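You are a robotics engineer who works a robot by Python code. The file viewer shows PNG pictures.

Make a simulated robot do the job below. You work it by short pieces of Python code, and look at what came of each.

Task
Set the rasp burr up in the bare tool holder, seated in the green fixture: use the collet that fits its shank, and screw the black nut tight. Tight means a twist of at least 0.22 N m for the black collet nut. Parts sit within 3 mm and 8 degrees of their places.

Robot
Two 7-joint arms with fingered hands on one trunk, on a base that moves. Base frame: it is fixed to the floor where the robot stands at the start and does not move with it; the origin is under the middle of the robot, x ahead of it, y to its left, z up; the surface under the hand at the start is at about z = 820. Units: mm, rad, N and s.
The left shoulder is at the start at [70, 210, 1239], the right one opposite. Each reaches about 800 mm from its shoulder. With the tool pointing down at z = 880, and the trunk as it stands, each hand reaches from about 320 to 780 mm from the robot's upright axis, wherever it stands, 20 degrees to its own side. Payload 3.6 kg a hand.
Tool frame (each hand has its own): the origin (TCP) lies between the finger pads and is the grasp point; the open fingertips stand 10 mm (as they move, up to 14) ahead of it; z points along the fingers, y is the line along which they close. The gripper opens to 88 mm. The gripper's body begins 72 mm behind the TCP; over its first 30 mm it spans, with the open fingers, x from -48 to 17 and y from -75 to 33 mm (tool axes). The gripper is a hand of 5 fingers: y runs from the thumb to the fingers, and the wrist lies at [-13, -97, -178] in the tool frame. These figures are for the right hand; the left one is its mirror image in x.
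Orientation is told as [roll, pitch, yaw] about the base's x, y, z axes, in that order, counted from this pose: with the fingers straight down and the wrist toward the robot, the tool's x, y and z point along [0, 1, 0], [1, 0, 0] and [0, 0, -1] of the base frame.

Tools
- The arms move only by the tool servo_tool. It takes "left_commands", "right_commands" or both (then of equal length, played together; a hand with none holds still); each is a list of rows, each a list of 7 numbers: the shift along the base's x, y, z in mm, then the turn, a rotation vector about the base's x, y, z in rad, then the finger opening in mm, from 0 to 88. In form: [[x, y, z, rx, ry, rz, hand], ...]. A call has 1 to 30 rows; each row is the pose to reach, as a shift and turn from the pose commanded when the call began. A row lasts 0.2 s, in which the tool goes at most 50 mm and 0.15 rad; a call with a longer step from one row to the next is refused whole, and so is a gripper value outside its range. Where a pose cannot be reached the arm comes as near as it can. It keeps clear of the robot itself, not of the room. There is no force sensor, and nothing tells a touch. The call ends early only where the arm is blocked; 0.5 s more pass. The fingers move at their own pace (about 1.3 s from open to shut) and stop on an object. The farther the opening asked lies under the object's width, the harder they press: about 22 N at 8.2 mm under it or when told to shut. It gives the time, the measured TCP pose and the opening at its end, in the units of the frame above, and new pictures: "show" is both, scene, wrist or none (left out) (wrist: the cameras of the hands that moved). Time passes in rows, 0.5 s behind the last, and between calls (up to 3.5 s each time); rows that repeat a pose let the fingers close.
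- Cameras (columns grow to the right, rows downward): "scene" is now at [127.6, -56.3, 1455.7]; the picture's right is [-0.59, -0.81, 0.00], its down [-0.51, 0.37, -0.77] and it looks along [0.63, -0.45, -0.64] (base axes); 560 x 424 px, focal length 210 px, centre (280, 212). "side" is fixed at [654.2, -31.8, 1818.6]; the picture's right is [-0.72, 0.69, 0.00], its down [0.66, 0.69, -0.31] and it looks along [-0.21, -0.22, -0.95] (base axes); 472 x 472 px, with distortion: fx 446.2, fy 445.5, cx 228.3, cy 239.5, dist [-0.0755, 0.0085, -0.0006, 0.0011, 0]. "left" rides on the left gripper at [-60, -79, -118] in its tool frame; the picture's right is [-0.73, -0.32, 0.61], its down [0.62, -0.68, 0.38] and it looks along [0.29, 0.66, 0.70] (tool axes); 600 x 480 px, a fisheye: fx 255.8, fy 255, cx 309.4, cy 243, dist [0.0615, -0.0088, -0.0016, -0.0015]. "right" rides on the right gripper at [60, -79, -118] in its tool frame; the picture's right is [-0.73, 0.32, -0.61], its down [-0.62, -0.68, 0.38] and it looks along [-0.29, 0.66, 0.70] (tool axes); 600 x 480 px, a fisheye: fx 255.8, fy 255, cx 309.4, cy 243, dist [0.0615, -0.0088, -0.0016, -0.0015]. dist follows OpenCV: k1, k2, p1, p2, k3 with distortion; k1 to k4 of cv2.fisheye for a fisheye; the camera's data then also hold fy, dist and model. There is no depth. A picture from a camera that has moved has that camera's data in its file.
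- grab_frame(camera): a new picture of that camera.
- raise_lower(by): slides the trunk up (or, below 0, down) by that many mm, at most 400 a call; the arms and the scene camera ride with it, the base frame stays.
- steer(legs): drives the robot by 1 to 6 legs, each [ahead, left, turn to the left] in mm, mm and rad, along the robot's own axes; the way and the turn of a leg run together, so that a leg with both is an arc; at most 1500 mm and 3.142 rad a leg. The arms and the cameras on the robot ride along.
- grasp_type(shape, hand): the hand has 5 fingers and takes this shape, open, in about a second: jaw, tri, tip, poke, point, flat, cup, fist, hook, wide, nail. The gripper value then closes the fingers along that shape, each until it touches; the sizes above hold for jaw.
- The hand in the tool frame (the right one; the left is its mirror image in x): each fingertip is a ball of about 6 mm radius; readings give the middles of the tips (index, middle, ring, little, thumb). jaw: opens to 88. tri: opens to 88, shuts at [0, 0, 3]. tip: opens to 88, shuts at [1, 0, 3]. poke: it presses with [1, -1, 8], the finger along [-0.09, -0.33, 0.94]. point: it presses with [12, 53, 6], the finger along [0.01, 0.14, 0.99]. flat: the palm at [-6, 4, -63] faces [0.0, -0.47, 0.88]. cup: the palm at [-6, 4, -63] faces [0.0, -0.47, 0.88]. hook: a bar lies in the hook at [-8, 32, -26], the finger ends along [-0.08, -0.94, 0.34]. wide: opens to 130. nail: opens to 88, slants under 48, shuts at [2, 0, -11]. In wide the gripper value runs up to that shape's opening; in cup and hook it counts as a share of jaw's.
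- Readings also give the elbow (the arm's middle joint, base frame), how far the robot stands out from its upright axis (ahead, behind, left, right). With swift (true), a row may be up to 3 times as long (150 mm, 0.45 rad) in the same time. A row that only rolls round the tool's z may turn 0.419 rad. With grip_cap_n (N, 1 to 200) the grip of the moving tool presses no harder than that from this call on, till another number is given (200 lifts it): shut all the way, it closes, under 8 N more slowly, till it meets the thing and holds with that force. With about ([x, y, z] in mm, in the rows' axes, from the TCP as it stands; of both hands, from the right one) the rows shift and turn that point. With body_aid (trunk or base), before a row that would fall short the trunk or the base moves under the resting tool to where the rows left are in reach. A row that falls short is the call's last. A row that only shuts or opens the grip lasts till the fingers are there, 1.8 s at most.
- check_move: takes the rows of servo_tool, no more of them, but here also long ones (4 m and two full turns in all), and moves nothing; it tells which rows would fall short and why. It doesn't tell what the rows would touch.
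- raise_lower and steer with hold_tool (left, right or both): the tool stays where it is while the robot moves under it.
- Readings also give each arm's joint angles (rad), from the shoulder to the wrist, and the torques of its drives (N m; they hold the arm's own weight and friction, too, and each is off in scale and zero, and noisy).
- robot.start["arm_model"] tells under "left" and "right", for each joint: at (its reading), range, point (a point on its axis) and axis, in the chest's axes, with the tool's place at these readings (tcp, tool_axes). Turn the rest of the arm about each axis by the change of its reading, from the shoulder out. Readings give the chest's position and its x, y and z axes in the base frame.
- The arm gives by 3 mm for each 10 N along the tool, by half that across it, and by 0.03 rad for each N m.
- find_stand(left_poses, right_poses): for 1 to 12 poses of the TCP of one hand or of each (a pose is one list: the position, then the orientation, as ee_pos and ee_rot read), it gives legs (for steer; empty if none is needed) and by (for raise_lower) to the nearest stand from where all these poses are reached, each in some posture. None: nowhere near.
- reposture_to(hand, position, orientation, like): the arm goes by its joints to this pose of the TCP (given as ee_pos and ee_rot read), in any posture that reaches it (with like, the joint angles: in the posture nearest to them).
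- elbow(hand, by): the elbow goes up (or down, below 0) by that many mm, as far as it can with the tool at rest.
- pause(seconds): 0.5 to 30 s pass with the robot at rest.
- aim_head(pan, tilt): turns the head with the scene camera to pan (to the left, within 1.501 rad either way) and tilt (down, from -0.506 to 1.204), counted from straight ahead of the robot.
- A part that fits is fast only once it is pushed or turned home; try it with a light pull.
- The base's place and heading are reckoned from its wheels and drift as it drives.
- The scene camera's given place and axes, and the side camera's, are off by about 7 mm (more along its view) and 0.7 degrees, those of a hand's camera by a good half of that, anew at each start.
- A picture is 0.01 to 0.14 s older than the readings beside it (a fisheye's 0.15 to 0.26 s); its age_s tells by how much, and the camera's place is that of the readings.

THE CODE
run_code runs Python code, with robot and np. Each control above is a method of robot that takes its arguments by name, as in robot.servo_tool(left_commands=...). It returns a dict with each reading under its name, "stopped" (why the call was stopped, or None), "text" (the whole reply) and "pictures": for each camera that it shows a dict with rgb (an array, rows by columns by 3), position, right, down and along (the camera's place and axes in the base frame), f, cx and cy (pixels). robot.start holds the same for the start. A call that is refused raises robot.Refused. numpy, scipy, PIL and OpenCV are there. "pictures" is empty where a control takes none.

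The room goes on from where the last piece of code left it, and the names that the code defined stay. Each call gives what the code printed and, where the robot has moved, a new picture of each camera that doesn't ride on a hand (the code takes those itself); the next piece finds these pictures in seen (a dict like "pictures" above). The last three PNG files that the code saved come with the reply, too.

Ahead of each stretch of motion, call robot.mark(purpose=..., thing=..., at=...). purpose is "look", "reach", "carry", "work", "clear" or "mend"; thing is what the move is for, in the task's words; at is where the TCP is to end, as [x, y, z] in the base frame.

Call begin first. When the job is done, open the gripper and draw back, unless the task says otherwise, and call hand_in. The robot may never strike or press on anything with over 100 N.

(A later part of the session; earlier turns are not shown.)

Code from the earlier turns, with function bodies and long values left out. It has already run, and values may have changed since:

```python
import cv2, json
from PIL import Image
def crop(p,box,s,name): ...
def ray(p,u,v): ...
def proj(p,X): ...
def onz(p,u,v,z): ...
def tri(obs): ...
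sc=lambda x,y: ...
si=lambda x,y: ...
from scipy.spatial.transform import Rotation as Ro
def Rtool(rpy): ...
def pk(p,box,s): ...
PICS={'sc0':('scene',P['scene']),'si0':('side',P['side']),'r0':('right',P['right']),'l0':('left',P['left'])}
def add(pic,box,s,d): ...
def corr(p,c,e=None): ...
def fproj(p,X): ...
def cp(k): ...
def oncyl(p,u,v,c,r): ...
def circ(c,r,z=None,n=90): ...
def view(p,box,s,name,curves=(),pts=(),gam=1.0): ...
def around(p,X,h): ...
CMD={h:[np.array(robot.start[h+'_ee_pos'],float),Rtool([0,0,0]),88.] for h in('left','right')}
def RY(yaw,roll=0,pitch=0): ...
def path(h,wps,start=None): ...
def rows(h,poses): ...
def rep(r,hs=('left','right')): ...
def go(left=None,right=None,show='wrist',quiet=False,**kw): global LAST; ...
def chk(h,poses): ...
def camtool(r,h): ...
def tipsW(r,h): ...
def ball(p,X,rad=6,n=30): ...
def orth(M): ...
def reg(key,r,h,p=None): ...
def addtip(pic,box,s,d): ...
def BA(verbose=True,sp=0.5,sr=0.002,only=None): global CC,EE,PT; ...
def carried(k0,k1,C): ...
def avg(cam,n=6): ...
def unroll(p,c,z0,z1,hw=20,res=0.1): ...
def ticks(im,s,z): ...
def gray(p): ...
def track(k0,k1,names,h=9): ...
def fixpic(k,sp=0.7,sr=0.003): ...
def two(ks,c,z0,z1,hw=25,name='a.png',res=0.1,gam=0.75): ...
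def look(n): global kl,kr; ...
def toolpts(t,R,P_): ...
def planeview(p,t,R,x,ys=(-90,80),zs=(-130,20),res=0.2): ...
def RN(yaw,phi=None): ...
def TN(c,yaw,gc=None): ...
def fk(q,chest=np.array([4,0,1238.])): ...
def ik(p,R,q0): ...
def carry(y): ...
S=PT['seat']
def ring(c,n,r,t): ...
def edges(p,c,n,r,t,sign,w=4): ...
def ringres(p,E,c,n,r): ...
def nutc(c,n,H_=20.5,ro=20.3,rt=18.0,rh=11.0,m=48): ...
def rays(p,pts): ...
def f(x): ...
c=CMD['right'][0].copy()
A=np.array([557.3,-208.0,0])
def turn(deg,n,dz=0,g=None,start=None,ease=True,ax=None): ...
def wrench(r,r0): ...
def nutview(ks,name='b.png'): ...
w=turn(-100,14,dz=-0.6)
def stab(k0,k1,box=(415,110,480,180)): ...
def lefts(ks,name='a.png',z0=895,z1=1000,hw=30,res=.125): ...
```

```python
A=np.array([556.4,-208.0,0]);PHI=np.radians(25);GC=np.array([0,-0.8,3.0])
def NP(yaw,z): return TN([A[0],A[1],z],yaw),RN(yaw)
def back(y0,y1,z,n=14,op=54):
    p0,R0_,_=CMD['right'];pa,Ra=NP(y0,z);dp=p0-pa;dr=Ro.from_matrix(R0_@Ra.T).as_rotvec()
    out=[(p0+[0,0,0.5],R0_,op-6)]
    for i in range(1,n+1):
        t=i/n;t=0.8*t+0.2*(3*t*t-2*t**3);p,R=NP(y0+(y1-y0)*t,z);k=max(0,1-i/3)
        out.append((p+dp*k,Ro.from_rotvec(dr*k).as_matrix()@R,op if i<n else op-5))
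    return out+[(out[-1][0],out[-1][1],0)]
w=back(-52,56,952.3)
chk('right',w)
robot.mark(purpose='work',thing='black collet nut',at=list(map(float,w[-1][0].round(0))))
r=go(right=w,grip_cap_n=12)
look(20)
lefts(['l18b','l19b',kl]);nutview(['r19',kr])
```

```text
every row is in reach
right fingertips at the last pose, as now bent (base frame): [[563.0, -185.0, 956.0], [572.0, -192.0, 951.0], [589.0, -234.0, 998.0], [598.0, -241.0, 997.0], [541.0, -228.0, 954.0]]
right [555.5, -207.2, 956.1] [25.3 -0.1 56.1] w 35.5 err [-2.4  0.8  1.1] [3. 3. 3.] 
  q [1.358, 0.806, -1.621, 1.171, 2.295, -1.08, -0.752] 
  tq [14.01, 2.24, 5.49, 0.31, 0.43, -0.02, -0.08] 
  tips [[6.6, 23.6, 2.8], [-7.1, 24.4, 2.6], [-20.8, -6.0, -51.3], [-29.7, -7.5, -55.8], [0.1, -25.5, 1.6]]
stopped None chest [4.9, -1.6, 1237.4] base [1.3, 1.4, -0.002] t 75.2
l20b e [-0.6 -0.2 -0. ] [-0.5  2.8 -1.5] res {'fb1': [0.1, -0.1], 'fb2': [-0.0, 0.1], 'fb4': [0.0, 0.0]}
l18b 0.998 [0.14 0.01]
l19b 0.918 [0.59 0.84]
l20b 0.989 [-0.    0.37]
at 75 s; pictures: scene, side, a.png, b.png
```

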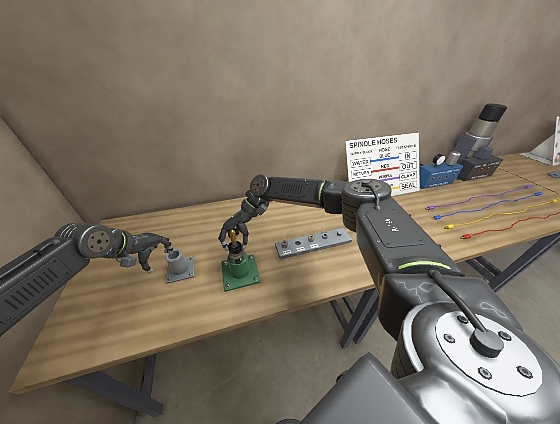

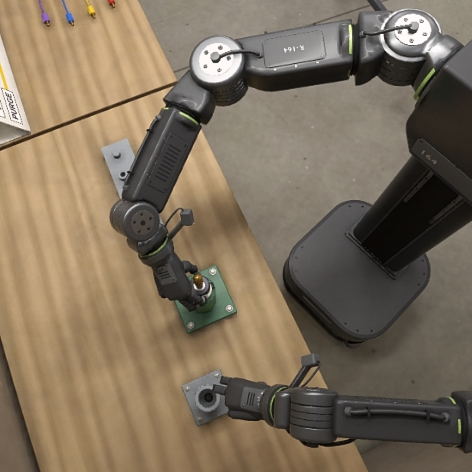

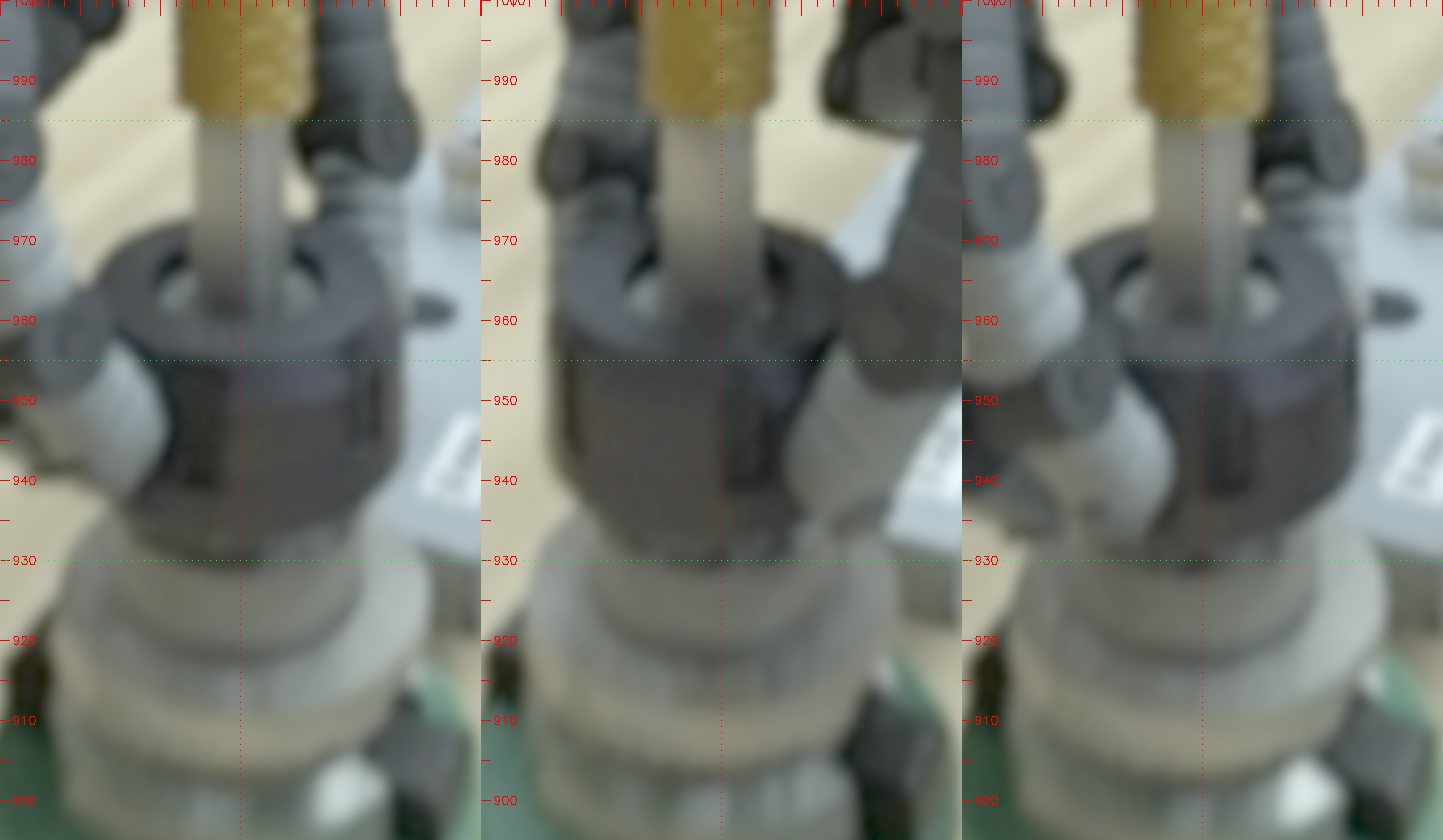

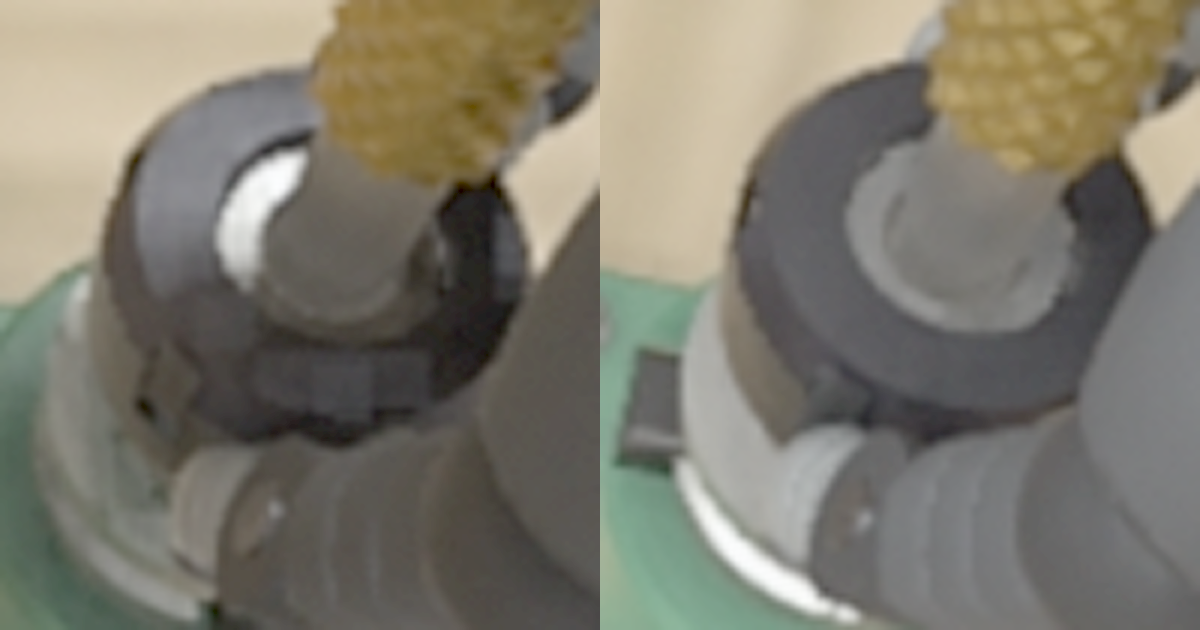

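```python
w=turn(-110,15,dz=-1.2)
robot.mark(purpose='work',thing='black collet nut',at=list(map(float,w[-1][0].round(0))))
r=go(right=w)
look(21)
lefts(['l19b','l20b',kl]);nutview(['r20',kr])
```

```text
right [554.3, -206.4, 955.7] [ 25.3   0.1 -54.1] w 33.9 err [-1.5  3.   1.9] [ 4. -3. -3.] 
  q [1.45, 0.86, -1.834, 1.988, 0.565, -1.382, 2.459] 
  tq [10.41, 1.52, 4.31, 0.82, 0.14, -0.64, -0.06] 
  tips [[7.0, 22.3, 3.0], [-8.9, 23.2, 3.4], [-20.5, -3.7, -54.8], [-31.5, -4.0, -60.7], [0.5, -25.6, 3.6]]
stopped None chest [4.5, 0.7, 1236.7] base [1.3, 1.4, -0.002] t 78.8
low fb1 0.7367392346092901
l21b e [-0.4 -0.4 -0.4] [-0.1  1.6 -0.8] res {'fb2': [-0.2, 0.1], 'fb4': [0.3, -0.1]}
l19b 0.918 [0.59 0.84]
l20b 0.989 [-0.    0.37]
l21b 0.912 [0.49 0.09]
at 79 s; pictures: scene, side, a.png, b.png
```

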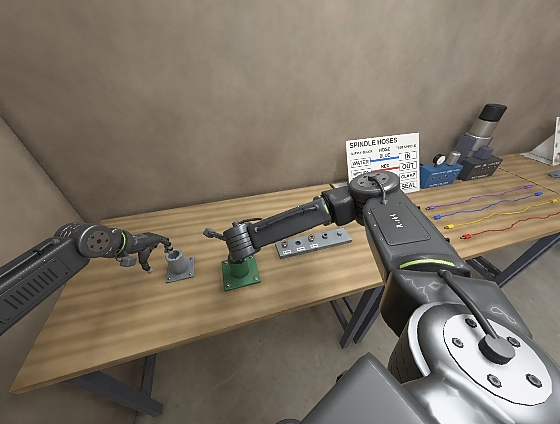

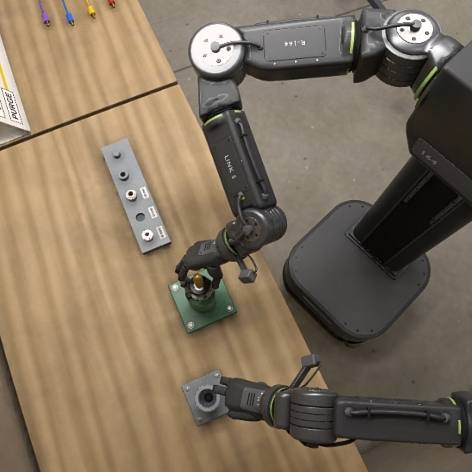

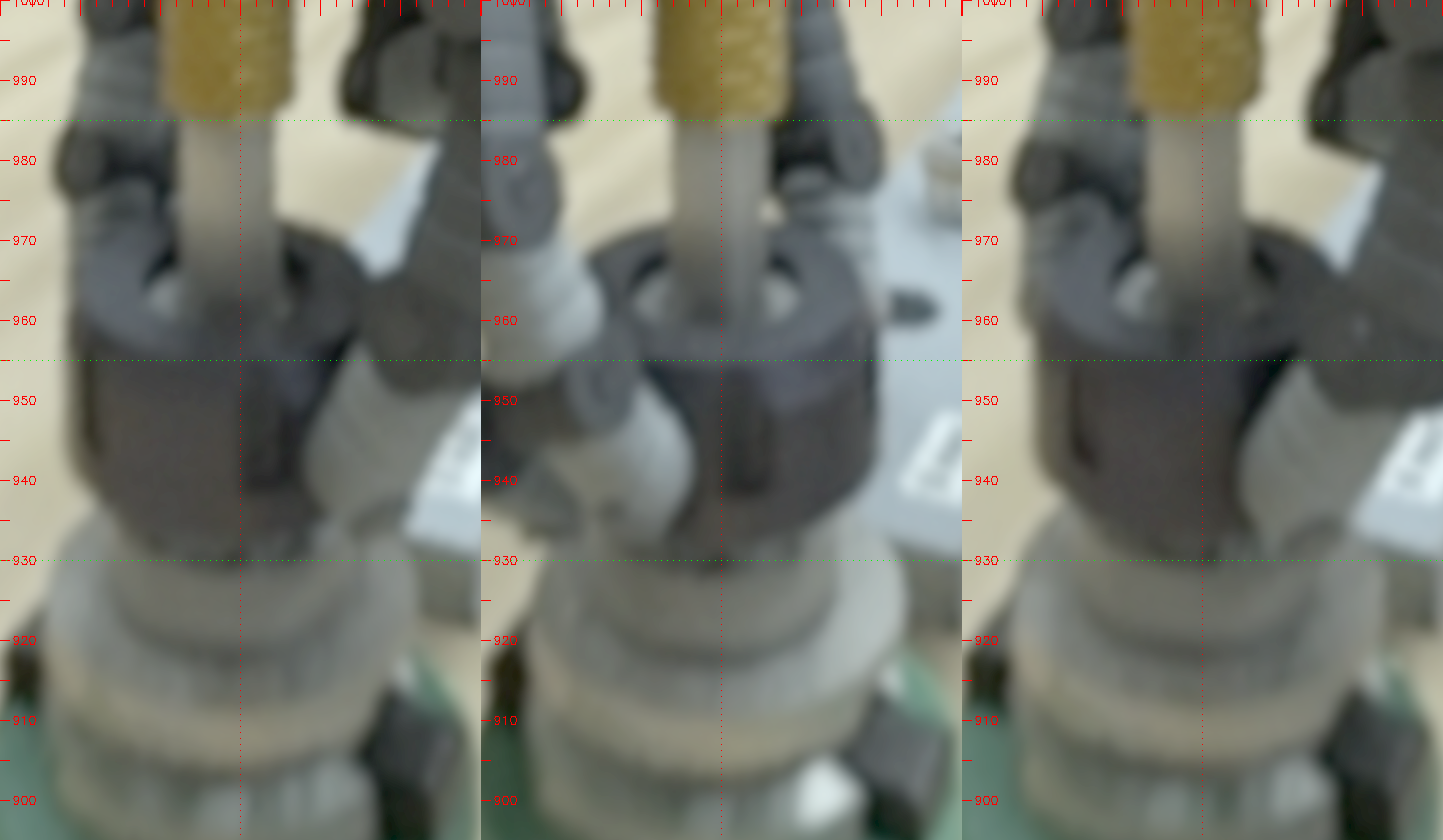

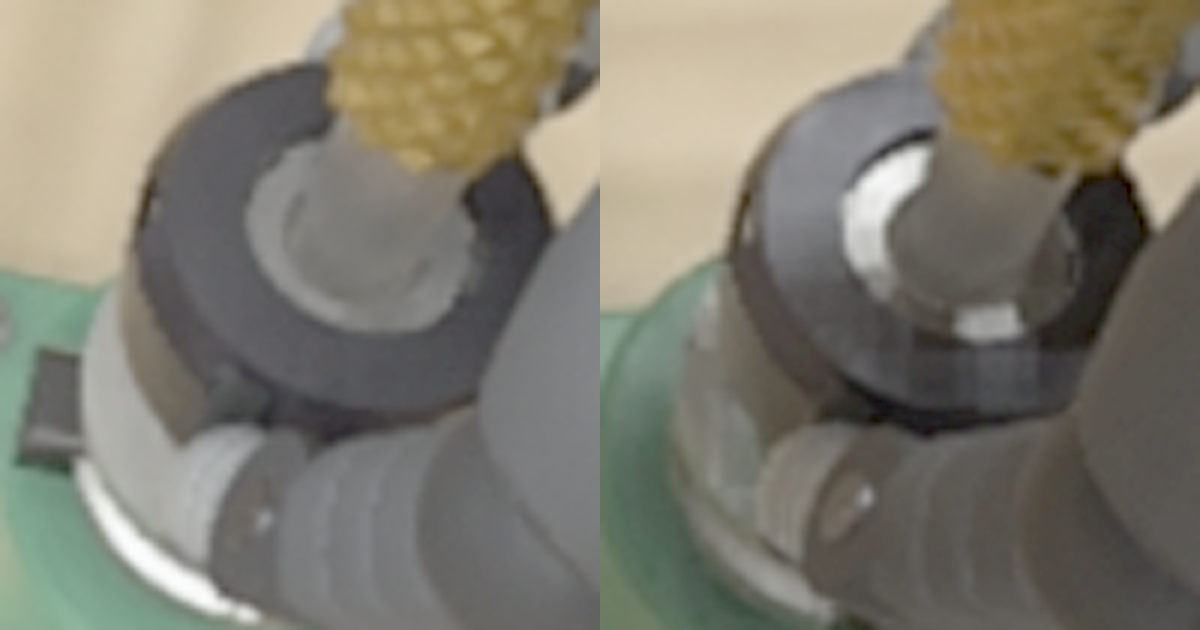

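```python
cnt=22
def cycle(z,y0=-54,y1=56,deg=-110,cap=12,n=15):
    global cnt
    w=back(y0,y1,z)
    robot.mark(purpose='work',thing='black collet nut',at=list(map(float,w[-1][0].round(0))))
    r=go(right=w,grip_cap_n=cap);look(cnt);a,al=kr,kl;cnt+=1
    if r['stopped']: return
    w=turn(deg,n,dz=-1.0)
    robot.mark(purpose='work',thing='black collet nut',at=list(map(float,w[-1][0].round(0))))
    r=go(right=w);look(cnt);cnt+=1
    lefts(['l18b',al,kl]);nutview([a,kr])
cycle(952.0)
```

```text
right [556.3, -207.1, 957.7] [25.2 -0.1 56. ] w 34.2 err [-1.6  0.9  3. ] [2. 2. 1.] 
  q [1.358, 0.806, -1.634, 1.171, 2.302, -1.068, -0.761] 
  tq [13.84, 1.17, 5.7, 0.45, 0.45, 0.03, 0.0] 
  tips [[6.9, 22.5, 2.3], [-8.1, 24.3, 1.9], [-21.0, -5.8, -50.5], [-30.2, -6.6, -55.4], [-0.3, -25.0, 2.6]]
stopped None chest [5.5, -1.5, 1240.5] base [1.3, 1.4, -0.002] t 84.4
low fb2 0.8940773670586145
l22b e [-0.3 -0.3 -0. ] [-1.1  1.8 -1.3] res {'fb1': [-0.1, -0.0], 'fb4': [0.1, -0.0]}
right [554.1, -207.3, 956.6] [ 25.3   0.1 -54. ] w 33.8 err [-1.7  2.1  2.9] [ 4. -3.  0.] 
  q [1.456, 0.859, -1.845, 1.988, 0.565, -1.377, 2.464] 
  tq [11.9, 0.52, 6.63, 0.07, -0.86, -0.26, 0.03] 
  tips [[7.7, 23.0, 2.7], [-8.5, 22.8, 3.1], [-21.3, -3.9, -55.2], [-30.9, -4.3, -59.1], [-0.9, -24.1, 1.7]]
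stopped None chest [3.2, -1.0, 1236.9] base [1.3, 1.4, -0.002] t 88.0
low fb1 0.6912740740461278
l23b e [-0.2 -0.4 -0.3] [-0.4  0.5 -1. ] res {'fb2': [-0.1, 0.1], 'fb4': [0.2, -0.1]}
l18b 0.998 [0.14 0.01]
l22b 0.994 [-0.09  0.19]
l23b 0.914 [0.7  0.63]
at 88 s; pictures: scene, side, a.png, b.png
```

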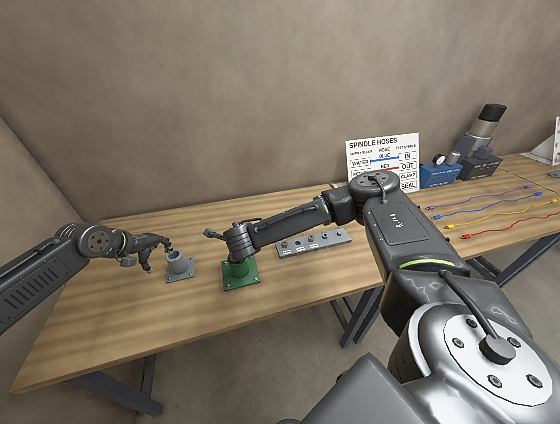

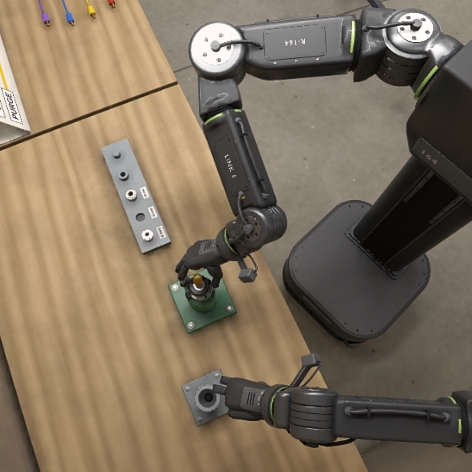

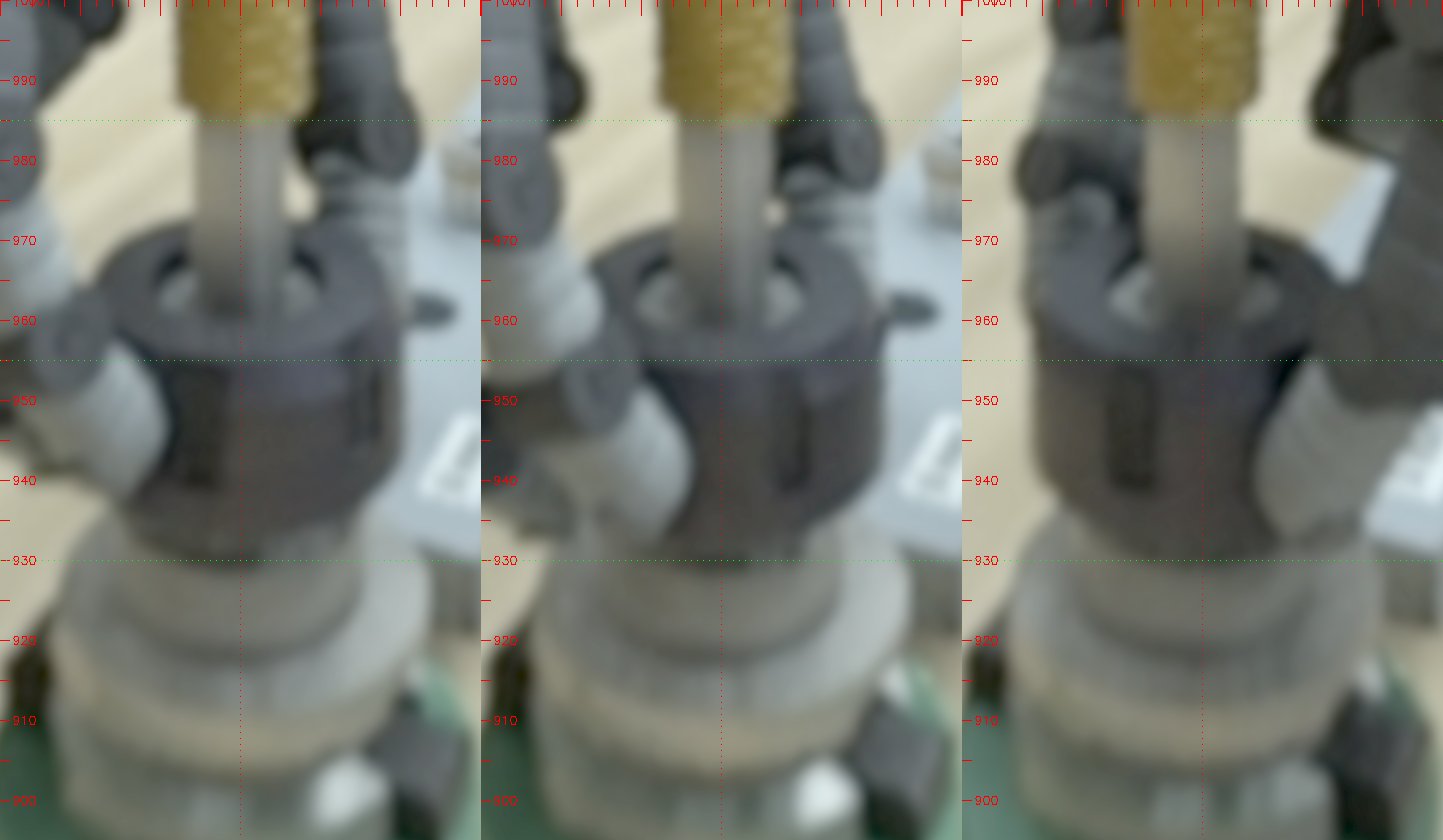

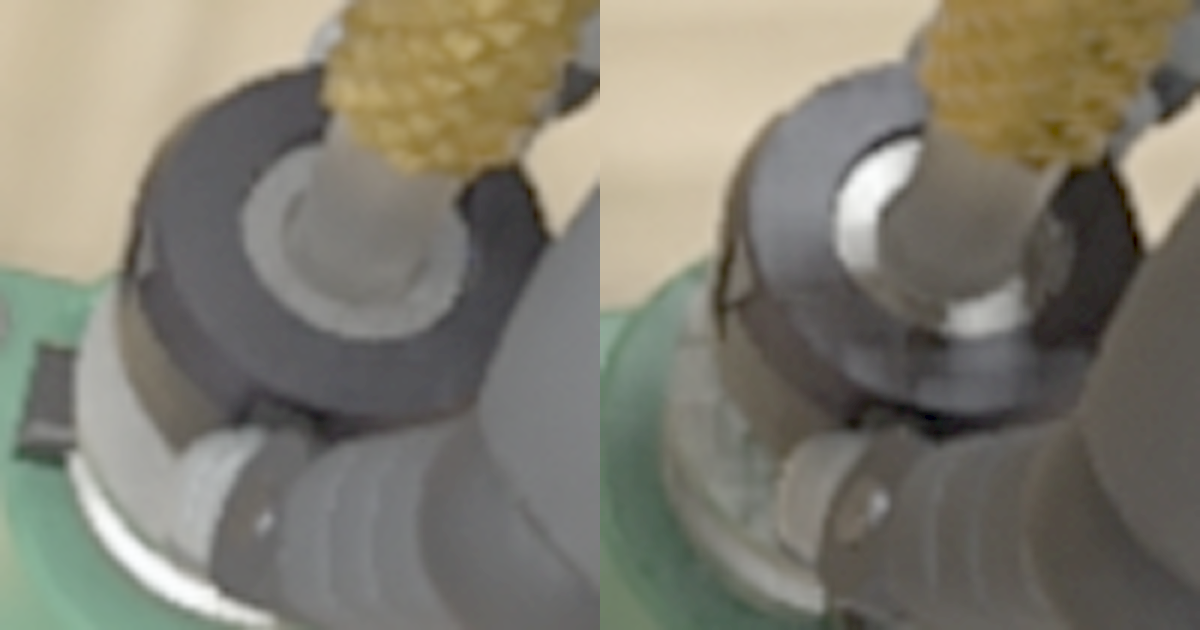

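```python
cycle(951.6)
```

```text
right [557.0, -205.6, 956.0] [25.  -0.2 55.9] w 35.6 err [-0.9  2.4  1.7] [ 3. -1. -2.] 
  q [1.365, 0.81, -1.641, 1.175, 2.307, -1.066, -0.759] 
  tq [13.74, 2.15, 6.06, -0.06, 0.46, 0.09, -0.08] 
  tips [[7.0, 22.9, 2.4], [-6.8, 23.1, 3.2], [-21.2, -5.1, -49.0], [-29.8, -6.6, -53.0], [1.0, -25.1, 2.7]]
stopped None chest [3.8, -1.1, 1238.7] base [1.3, 1.4, -0.002] t 93.4
low fb2 0.8910859435347075
l24b e [-0.3  0.2 -0.1] [ 1.4  1.8 -0.7] res {'fb1': [0.0, -0.0], 'fb4': [0.0, 0.0]}
right [553.9, -208.3, 955.8] [ 25.2   0.  -54.1] w 34.2 err [-1.9  1.1  2.5] [ 2. -2. -2.] 
  q [1.45, 0.859, -1.838, 1.986, 0.564, -1.382, 2.461] 
  tq [10.2, 1.25, 4.75, 1.27, -0.08, -0.63, -0.03] 
  tips [[6.8, 22.0, 3.1], [-8.4, 23.1, 2.7], [-20.8, -4.0, -55.1], [-31.2, -5.3, -58.2], [1.7, -24.6, 1.2]]
stopped None chest [5.1, -0.1, 1238.5] base [1.3, 1.4, -0.002] t 96.9
low fb1 0.5412937580562571
l25b e [-0.5 -0.3 -0.6] [ 1.2  2.4 -1.5] res {'fb2': [-0.2, 0.1], 'fb4': [0.3, -0.1]}
l18b 0.998 [0.14 0.01]
l24b 0.995 [-0.12 -0.01]
l25b 0.91 [0.81 0.2 ]
at 97 s; pictures: scene, side, a.png, b.png
```

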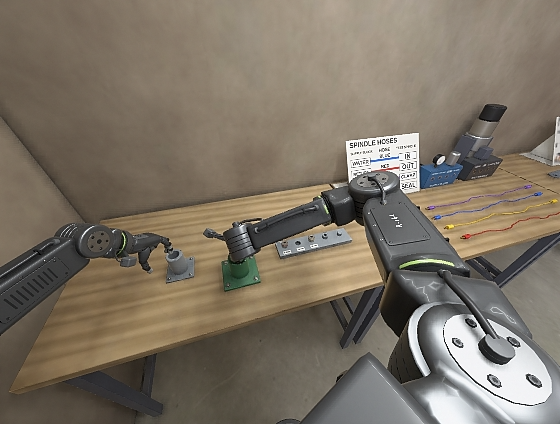

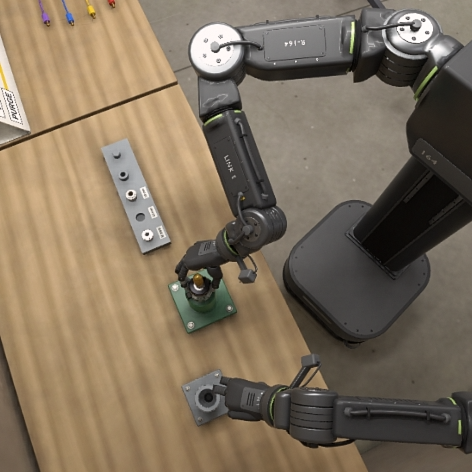

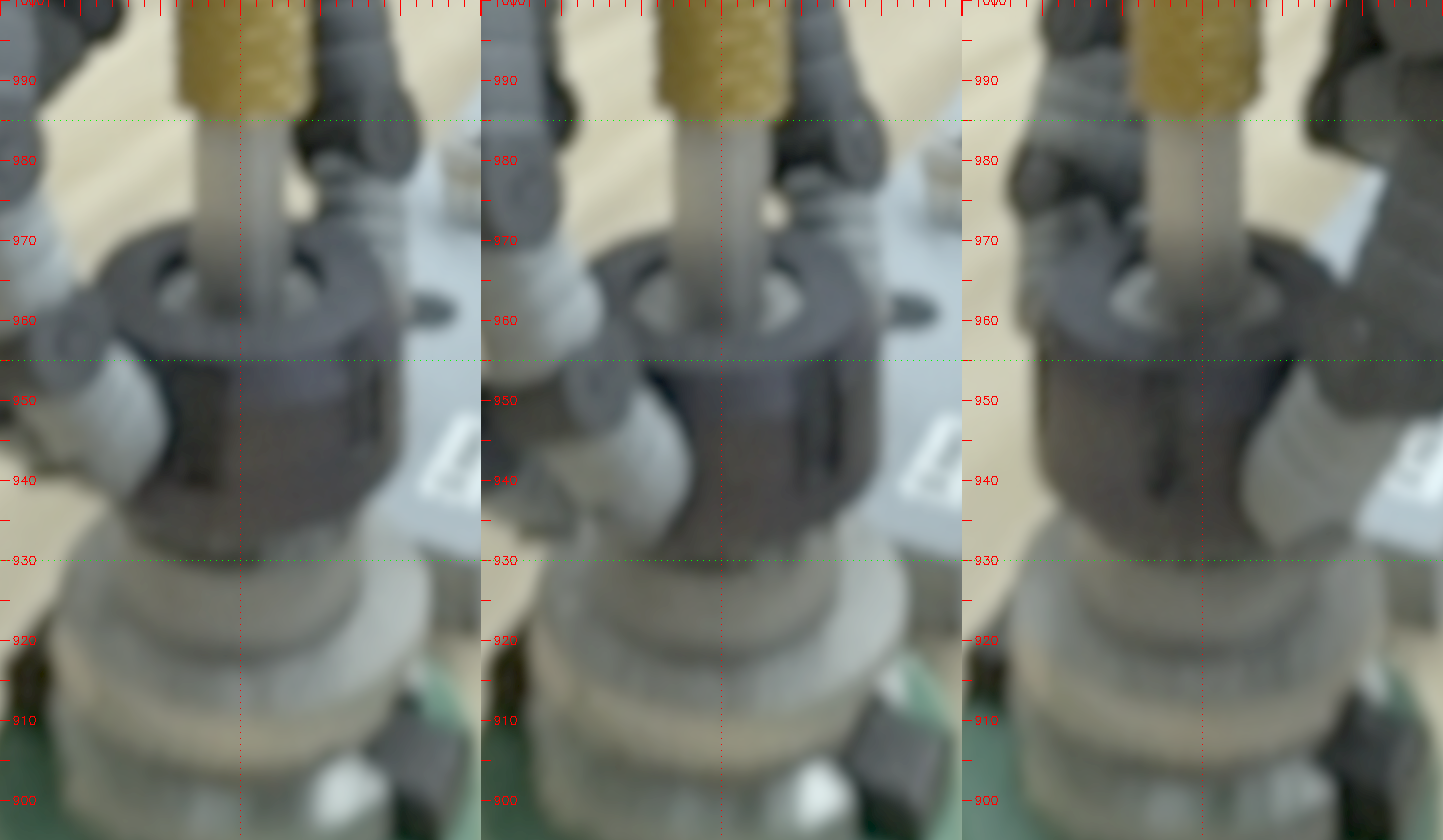

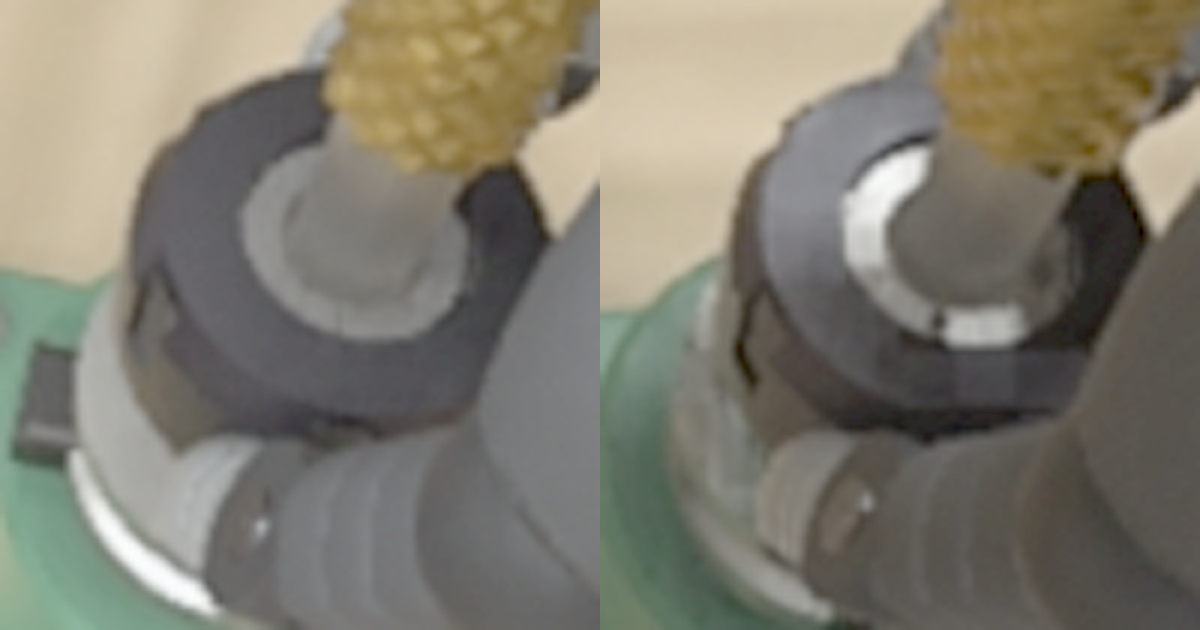

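```python
cycle(951.2)
```

```text
right [556.1, -206.3, 956.0] [25.2 -0.2 56. ] w 34.7 err [-1.8  1.7  2.1] [ 4.  1. -0.] 
  q [1.344, 0.806, -1.611, 1.173, 2.286, -1.073, -0.754] 
  tq [14.07, 1.71, 5.72, 0.39, 0.43, 0.14, -0.01] 
  tips [[8.2, 21.9, 2.9], [-6.7, 23.3, 3.3], [-20.8, -5.7, -51.4], [-30.0, -6.0, -56.2], [0.4, -24.9, 2.5]]
stopped None chest [3.9, -1.8, 1240.4] base [1.3, 1.4, -0.002] t 102.7
l26b e [-0.6 -0.2 -0.4] [ 1.3  2.6 -1.2] res {'fb1': [0.1, -0.1], 'fb2': [-0.1, 0.1], 'fb4': [0.1, -0.0]}
right [554.3, -207.6, 956.1] [ 25.2  -0.1 -53.9] w 33.1 err [-1.5  1.8  3.2] [ 1. -4.  2.] 
  q [1.422, 0.862, -1.812, 1.983, 0.548, -1.382, 2.449] 
  tq [9.1, 0.6, 4.94, 1.41, 0.2, -0.08, -0.1] 
  tips [[7.7, 21.5, 4.1], [-6.7, 23.3, 3.3], [-21.5, -4.0, -55.2], [-30.7, -3.9, -59.4], [0.6, -24.2, 2.7]]
stopped None chest [4.8, -0.8, 1240.7] base [1.3, 1.4, -0.002] t 106.2
low fb1 0.6926087060456996
l27b e [-0.6 -0.4 -0.6] [ 0.8  2.7 -1.8] res {'fb2': [-0.2, 0.1], 'fb4': [0.3, -0.1]}
l18b 0.998 [0.14 0.01]
l26b 0.995 [-0.02  0.05]
l27b 0.917 [0.73 0.59]
at 106 s; pictures: scene, side, a.png, b.png
```

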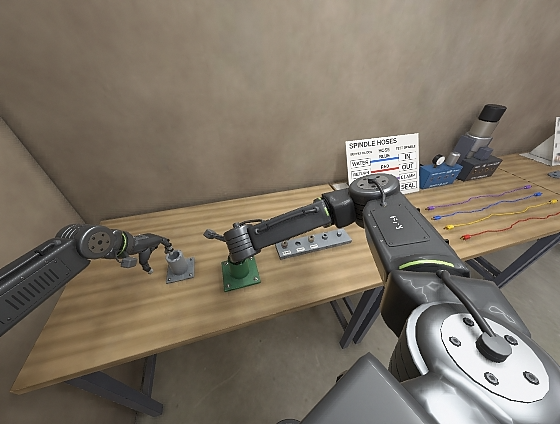

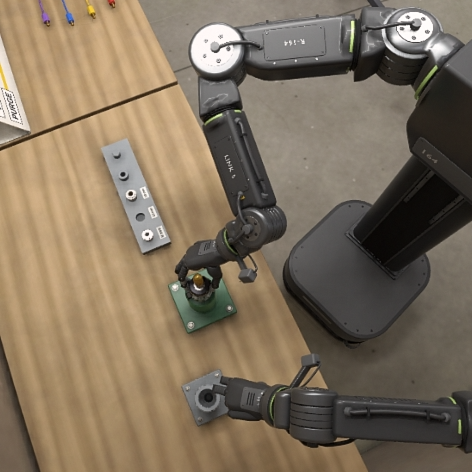

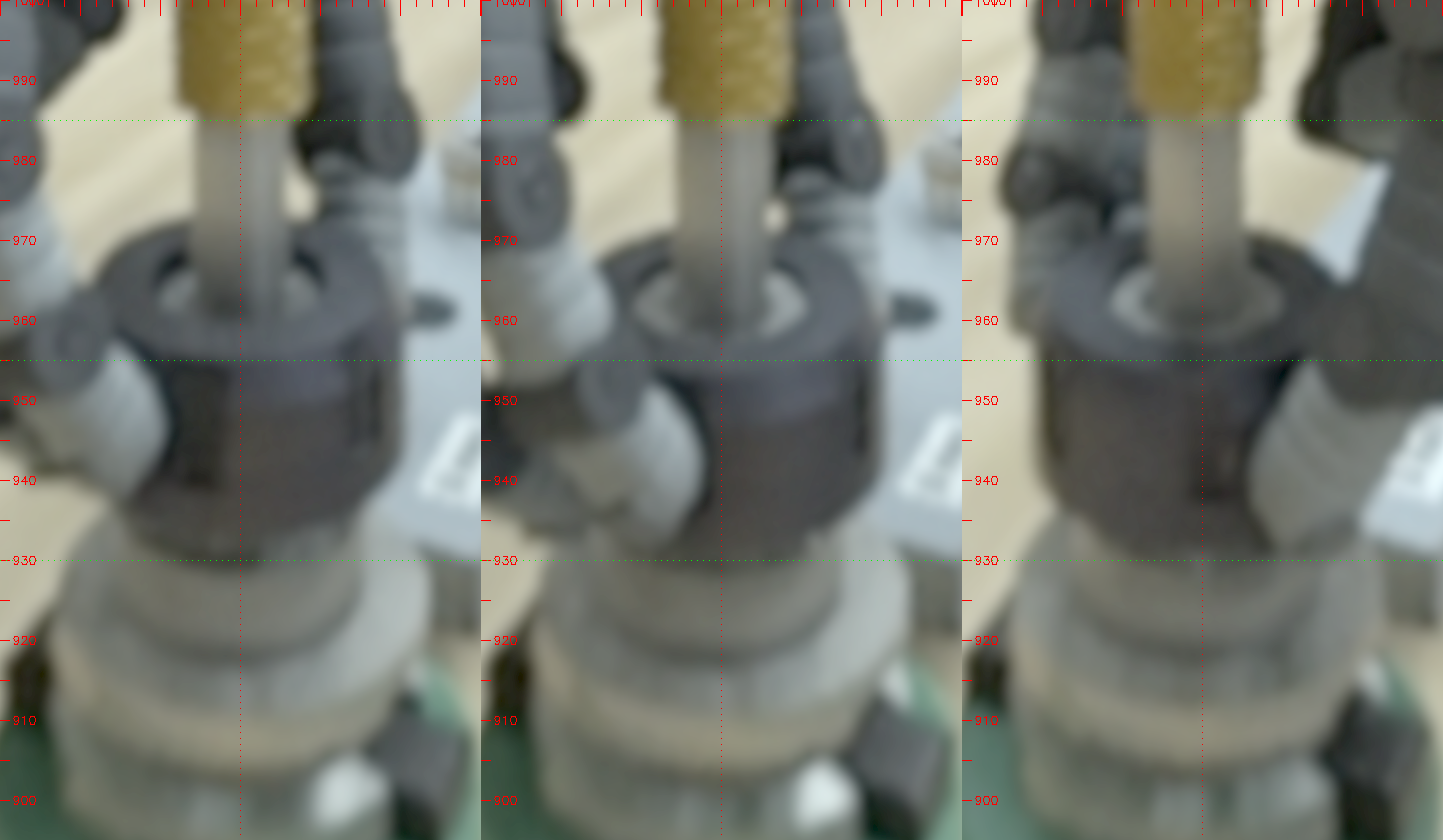

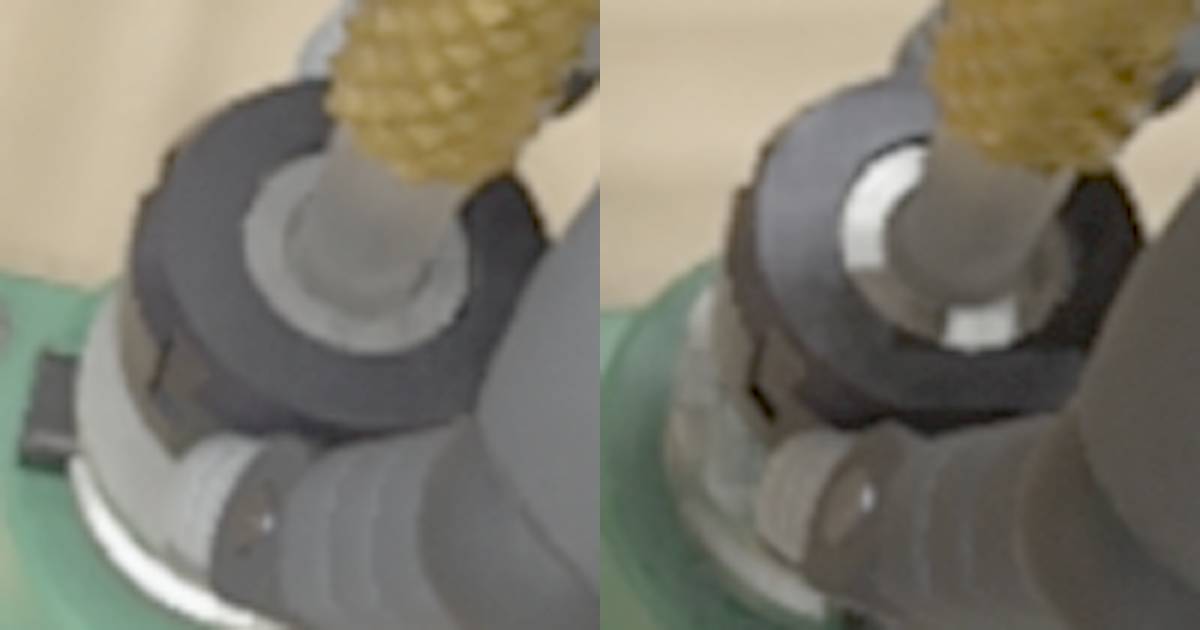

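```python
cycle(950.7)
```

```text
right [557.1, -207.4, 955.8] [25.  -0.2 56.1] w 34.8 err [-0.8  0.6  2.4] [ 3. -1.  2.] 
  q [1.386, 0.805, -1.679, 1.171, 2.335, -1.056, -0.773] 
  tq [13.64, 0.87, 5.81, 0.83, 0.55, 0.15, -0.01] 
  tips [[7.2, 23.0, 3.3], [-6.7, 23.3, 3.3], [-21.6, -5.8, -48.8], [-30.4, -7.4, -54.0], [0.0, -25.0, 1.4]]
stopped None chest [5.3, -2.0, 1239.0] base [1.3, 1.4, -0.002] t 111.6
l28b e [-0.1  0.3 -0.1] [2.  0.8 0.3] res {'fb1': [0.0, -0.0], 'fb2': [0.0, -0.0], 'fb4': [-0.0, 0.1]}
right [554.2, -208.7, 954.3] [ 25.3   0.1 -53.7] w 33.5 err [-1.6  0.7  1.9] [ 4. -3.  5.] 
  q [1.449, 0.86, -1.84, 1.986, 0.559, -1.372, 2.459] 
  tq [10.63, 0.4, 5.51, 0.93, -0.32, -0.09, -0.06] 
  tips [[8.0, 23.0, 2.2], [-8.3, 21.5, 2.8], [-20.5, -4.3, -54.0], [-31.2, -5.6, -57.6], [0.0, -25.0, 1.4]]
stopped None chest [3.6, -1.1, 1238.5] base [1.3, 1.4, -0.002] t 115.1
low fb1 0.8399702375269064
l29b e [-0.2 -0.1 -0.1] [-0.   0.6 -0.7] res {'fb2': [-0.0, 0.0], 'fb4': [0.1, -0.0]}
l18b 0.998 [0.14 0.01]
l28b 0.995 [-0.01 -0.07]
l29b 0.911 [0.56 0.8 ]
at 115 s; pictures: scene, side, a.png, b.png
```

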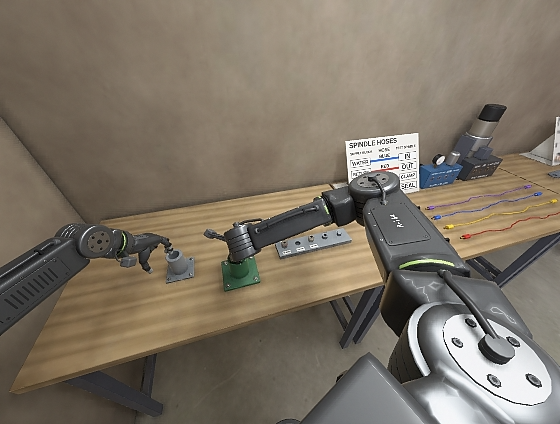

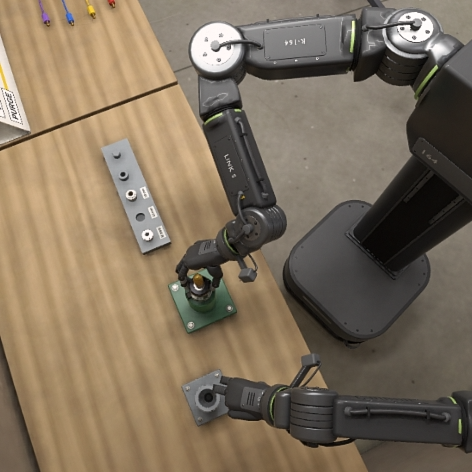

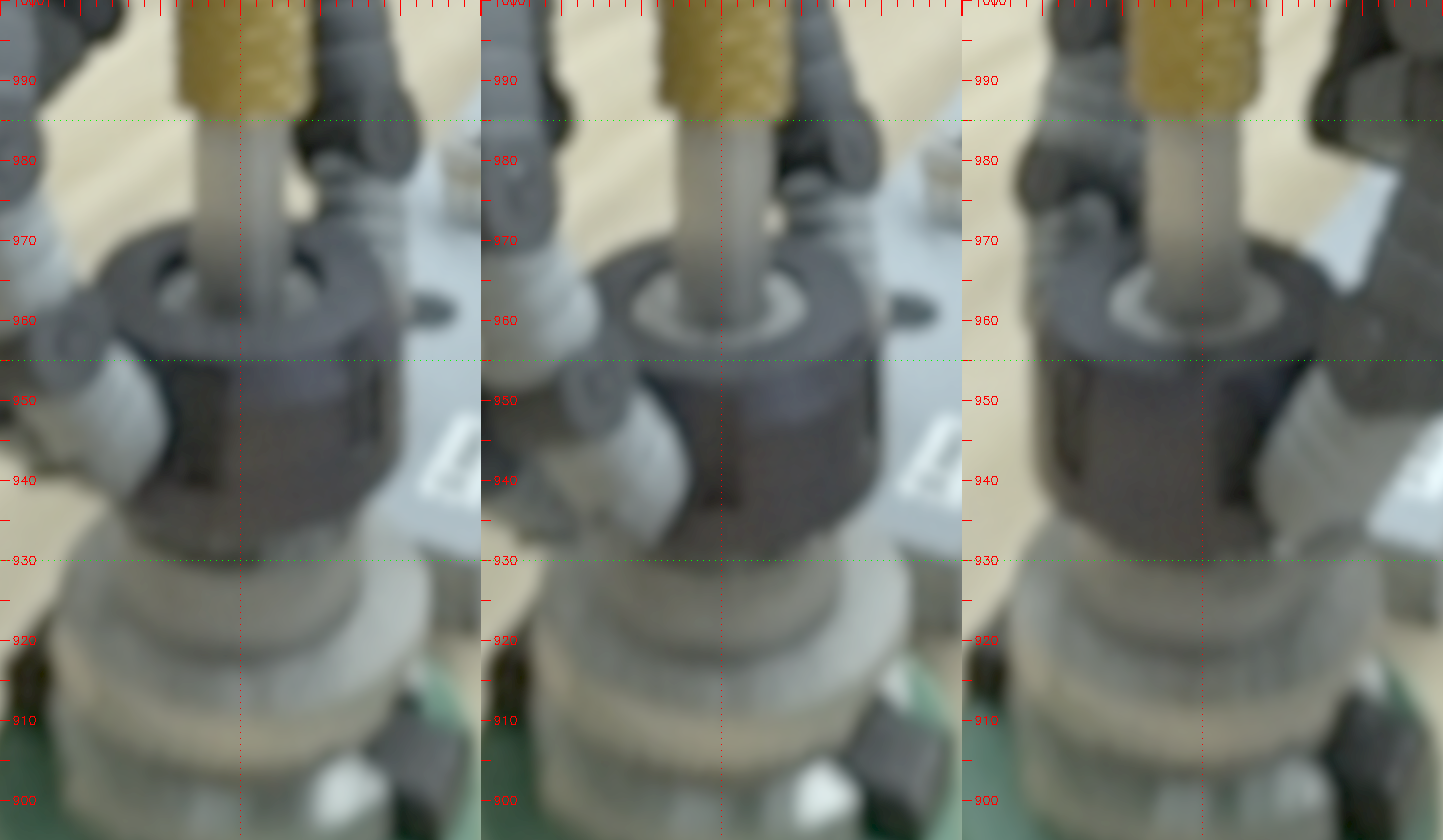

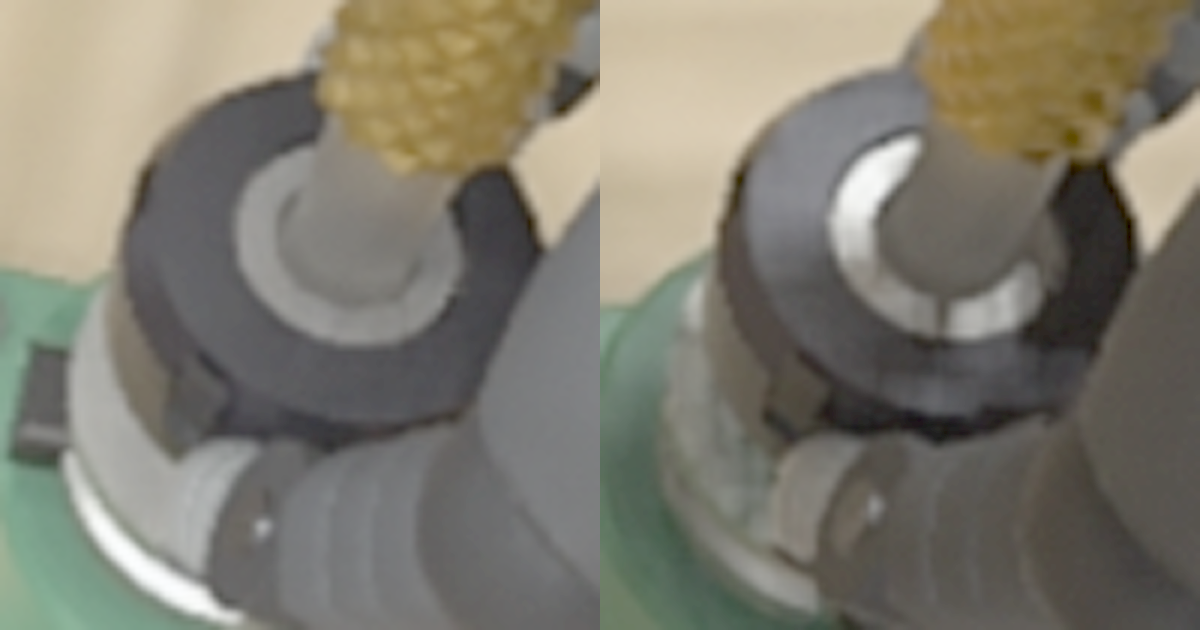

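```python
w=back(-54,56,950.3)
robot.mark(purpose='work',thing='black collet nut',at=list(map(float,w[-1][0].round(0))))
r=go(right=w,grip_cap_n=12);look(30)
w=turn(-55,8,dz=-0.5)
robot.mark(purpose='work',thing='black collet nut',at=list(map(float,w[-1][0].round(0))))
r=go(right=w);look(31)
lefts(['l28b','l30b','l31b']);nutview(['r30','r31'])
```

```text
right [556.8, -205.8, 955.0] [25.2 -0.2 55.9] w 32.8 err [-1.1  2.2  2. ] [ 5. -0. -1.] 
  q [1.354, 0.806, -1.627, 1.171, 2.299, -1.07, -0.759] 
  tq [13.16, 2.49, 5.12, -0.32, 0.12, 0.05, -0.13] 
  tips [[7.9, 22.6, 2.4], [-8.2, 22.4, 4.7], [-20.9, -5.9, -50.6], [-30.1, -7.4, -56.4], [0.6, -26.3, 2.1]]
stopped None chest [4.1, -1.0, 1240.4] base [1.3, 1.4, -0.002] t 120.9
low fb2 0.8933334027135481
l30b e [-0.5 -0.3 -0.1] [-0.8  3.1 -1.5] res {'fb1': [-0.0, -0.1], 'fb4': [0.1, 0.0]}
right [554.9, -206.8, 955.0] [25.1 -0.1  1. ] w 33.0 err [-2.3  2.5  2.5] [ 2. -2.  1.] 
  q [1.621, 1.03, -2.059, 1.801, 1.042, -0.419, 1.257] 
  tq [9.8, 1.47, 5.13, 0.24, -0.12, -0.14, -0.09] 
  tips [[8.2, 21.2, 3.2], [-7.1, 22.4, 3.2], [-20.0, -3.4, -54.4], [-31.3, -4.8, -59.8], [-1.0, -24.6, 2.1]]
stopped None chest [4.3, -1.7, 1243.5] base [1.3, 1.4, -0.002] t 123.1
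l31b e [-0.6 -0.6 -0.4] [-0.4  2.8 -0.7] res {'fb1': [0.1, -0.1], 'fb2': [-0.3, 0.1], 'fb4': [0.3, -0.1]}
l28b 0.995 [-0.01 -0.07]
l30b 0.994 [-0.06 -0.06]
l31b 0.987 [ 0.13 -0.13]
at 123 s; pictures: scene, side, a.png, b.png
```

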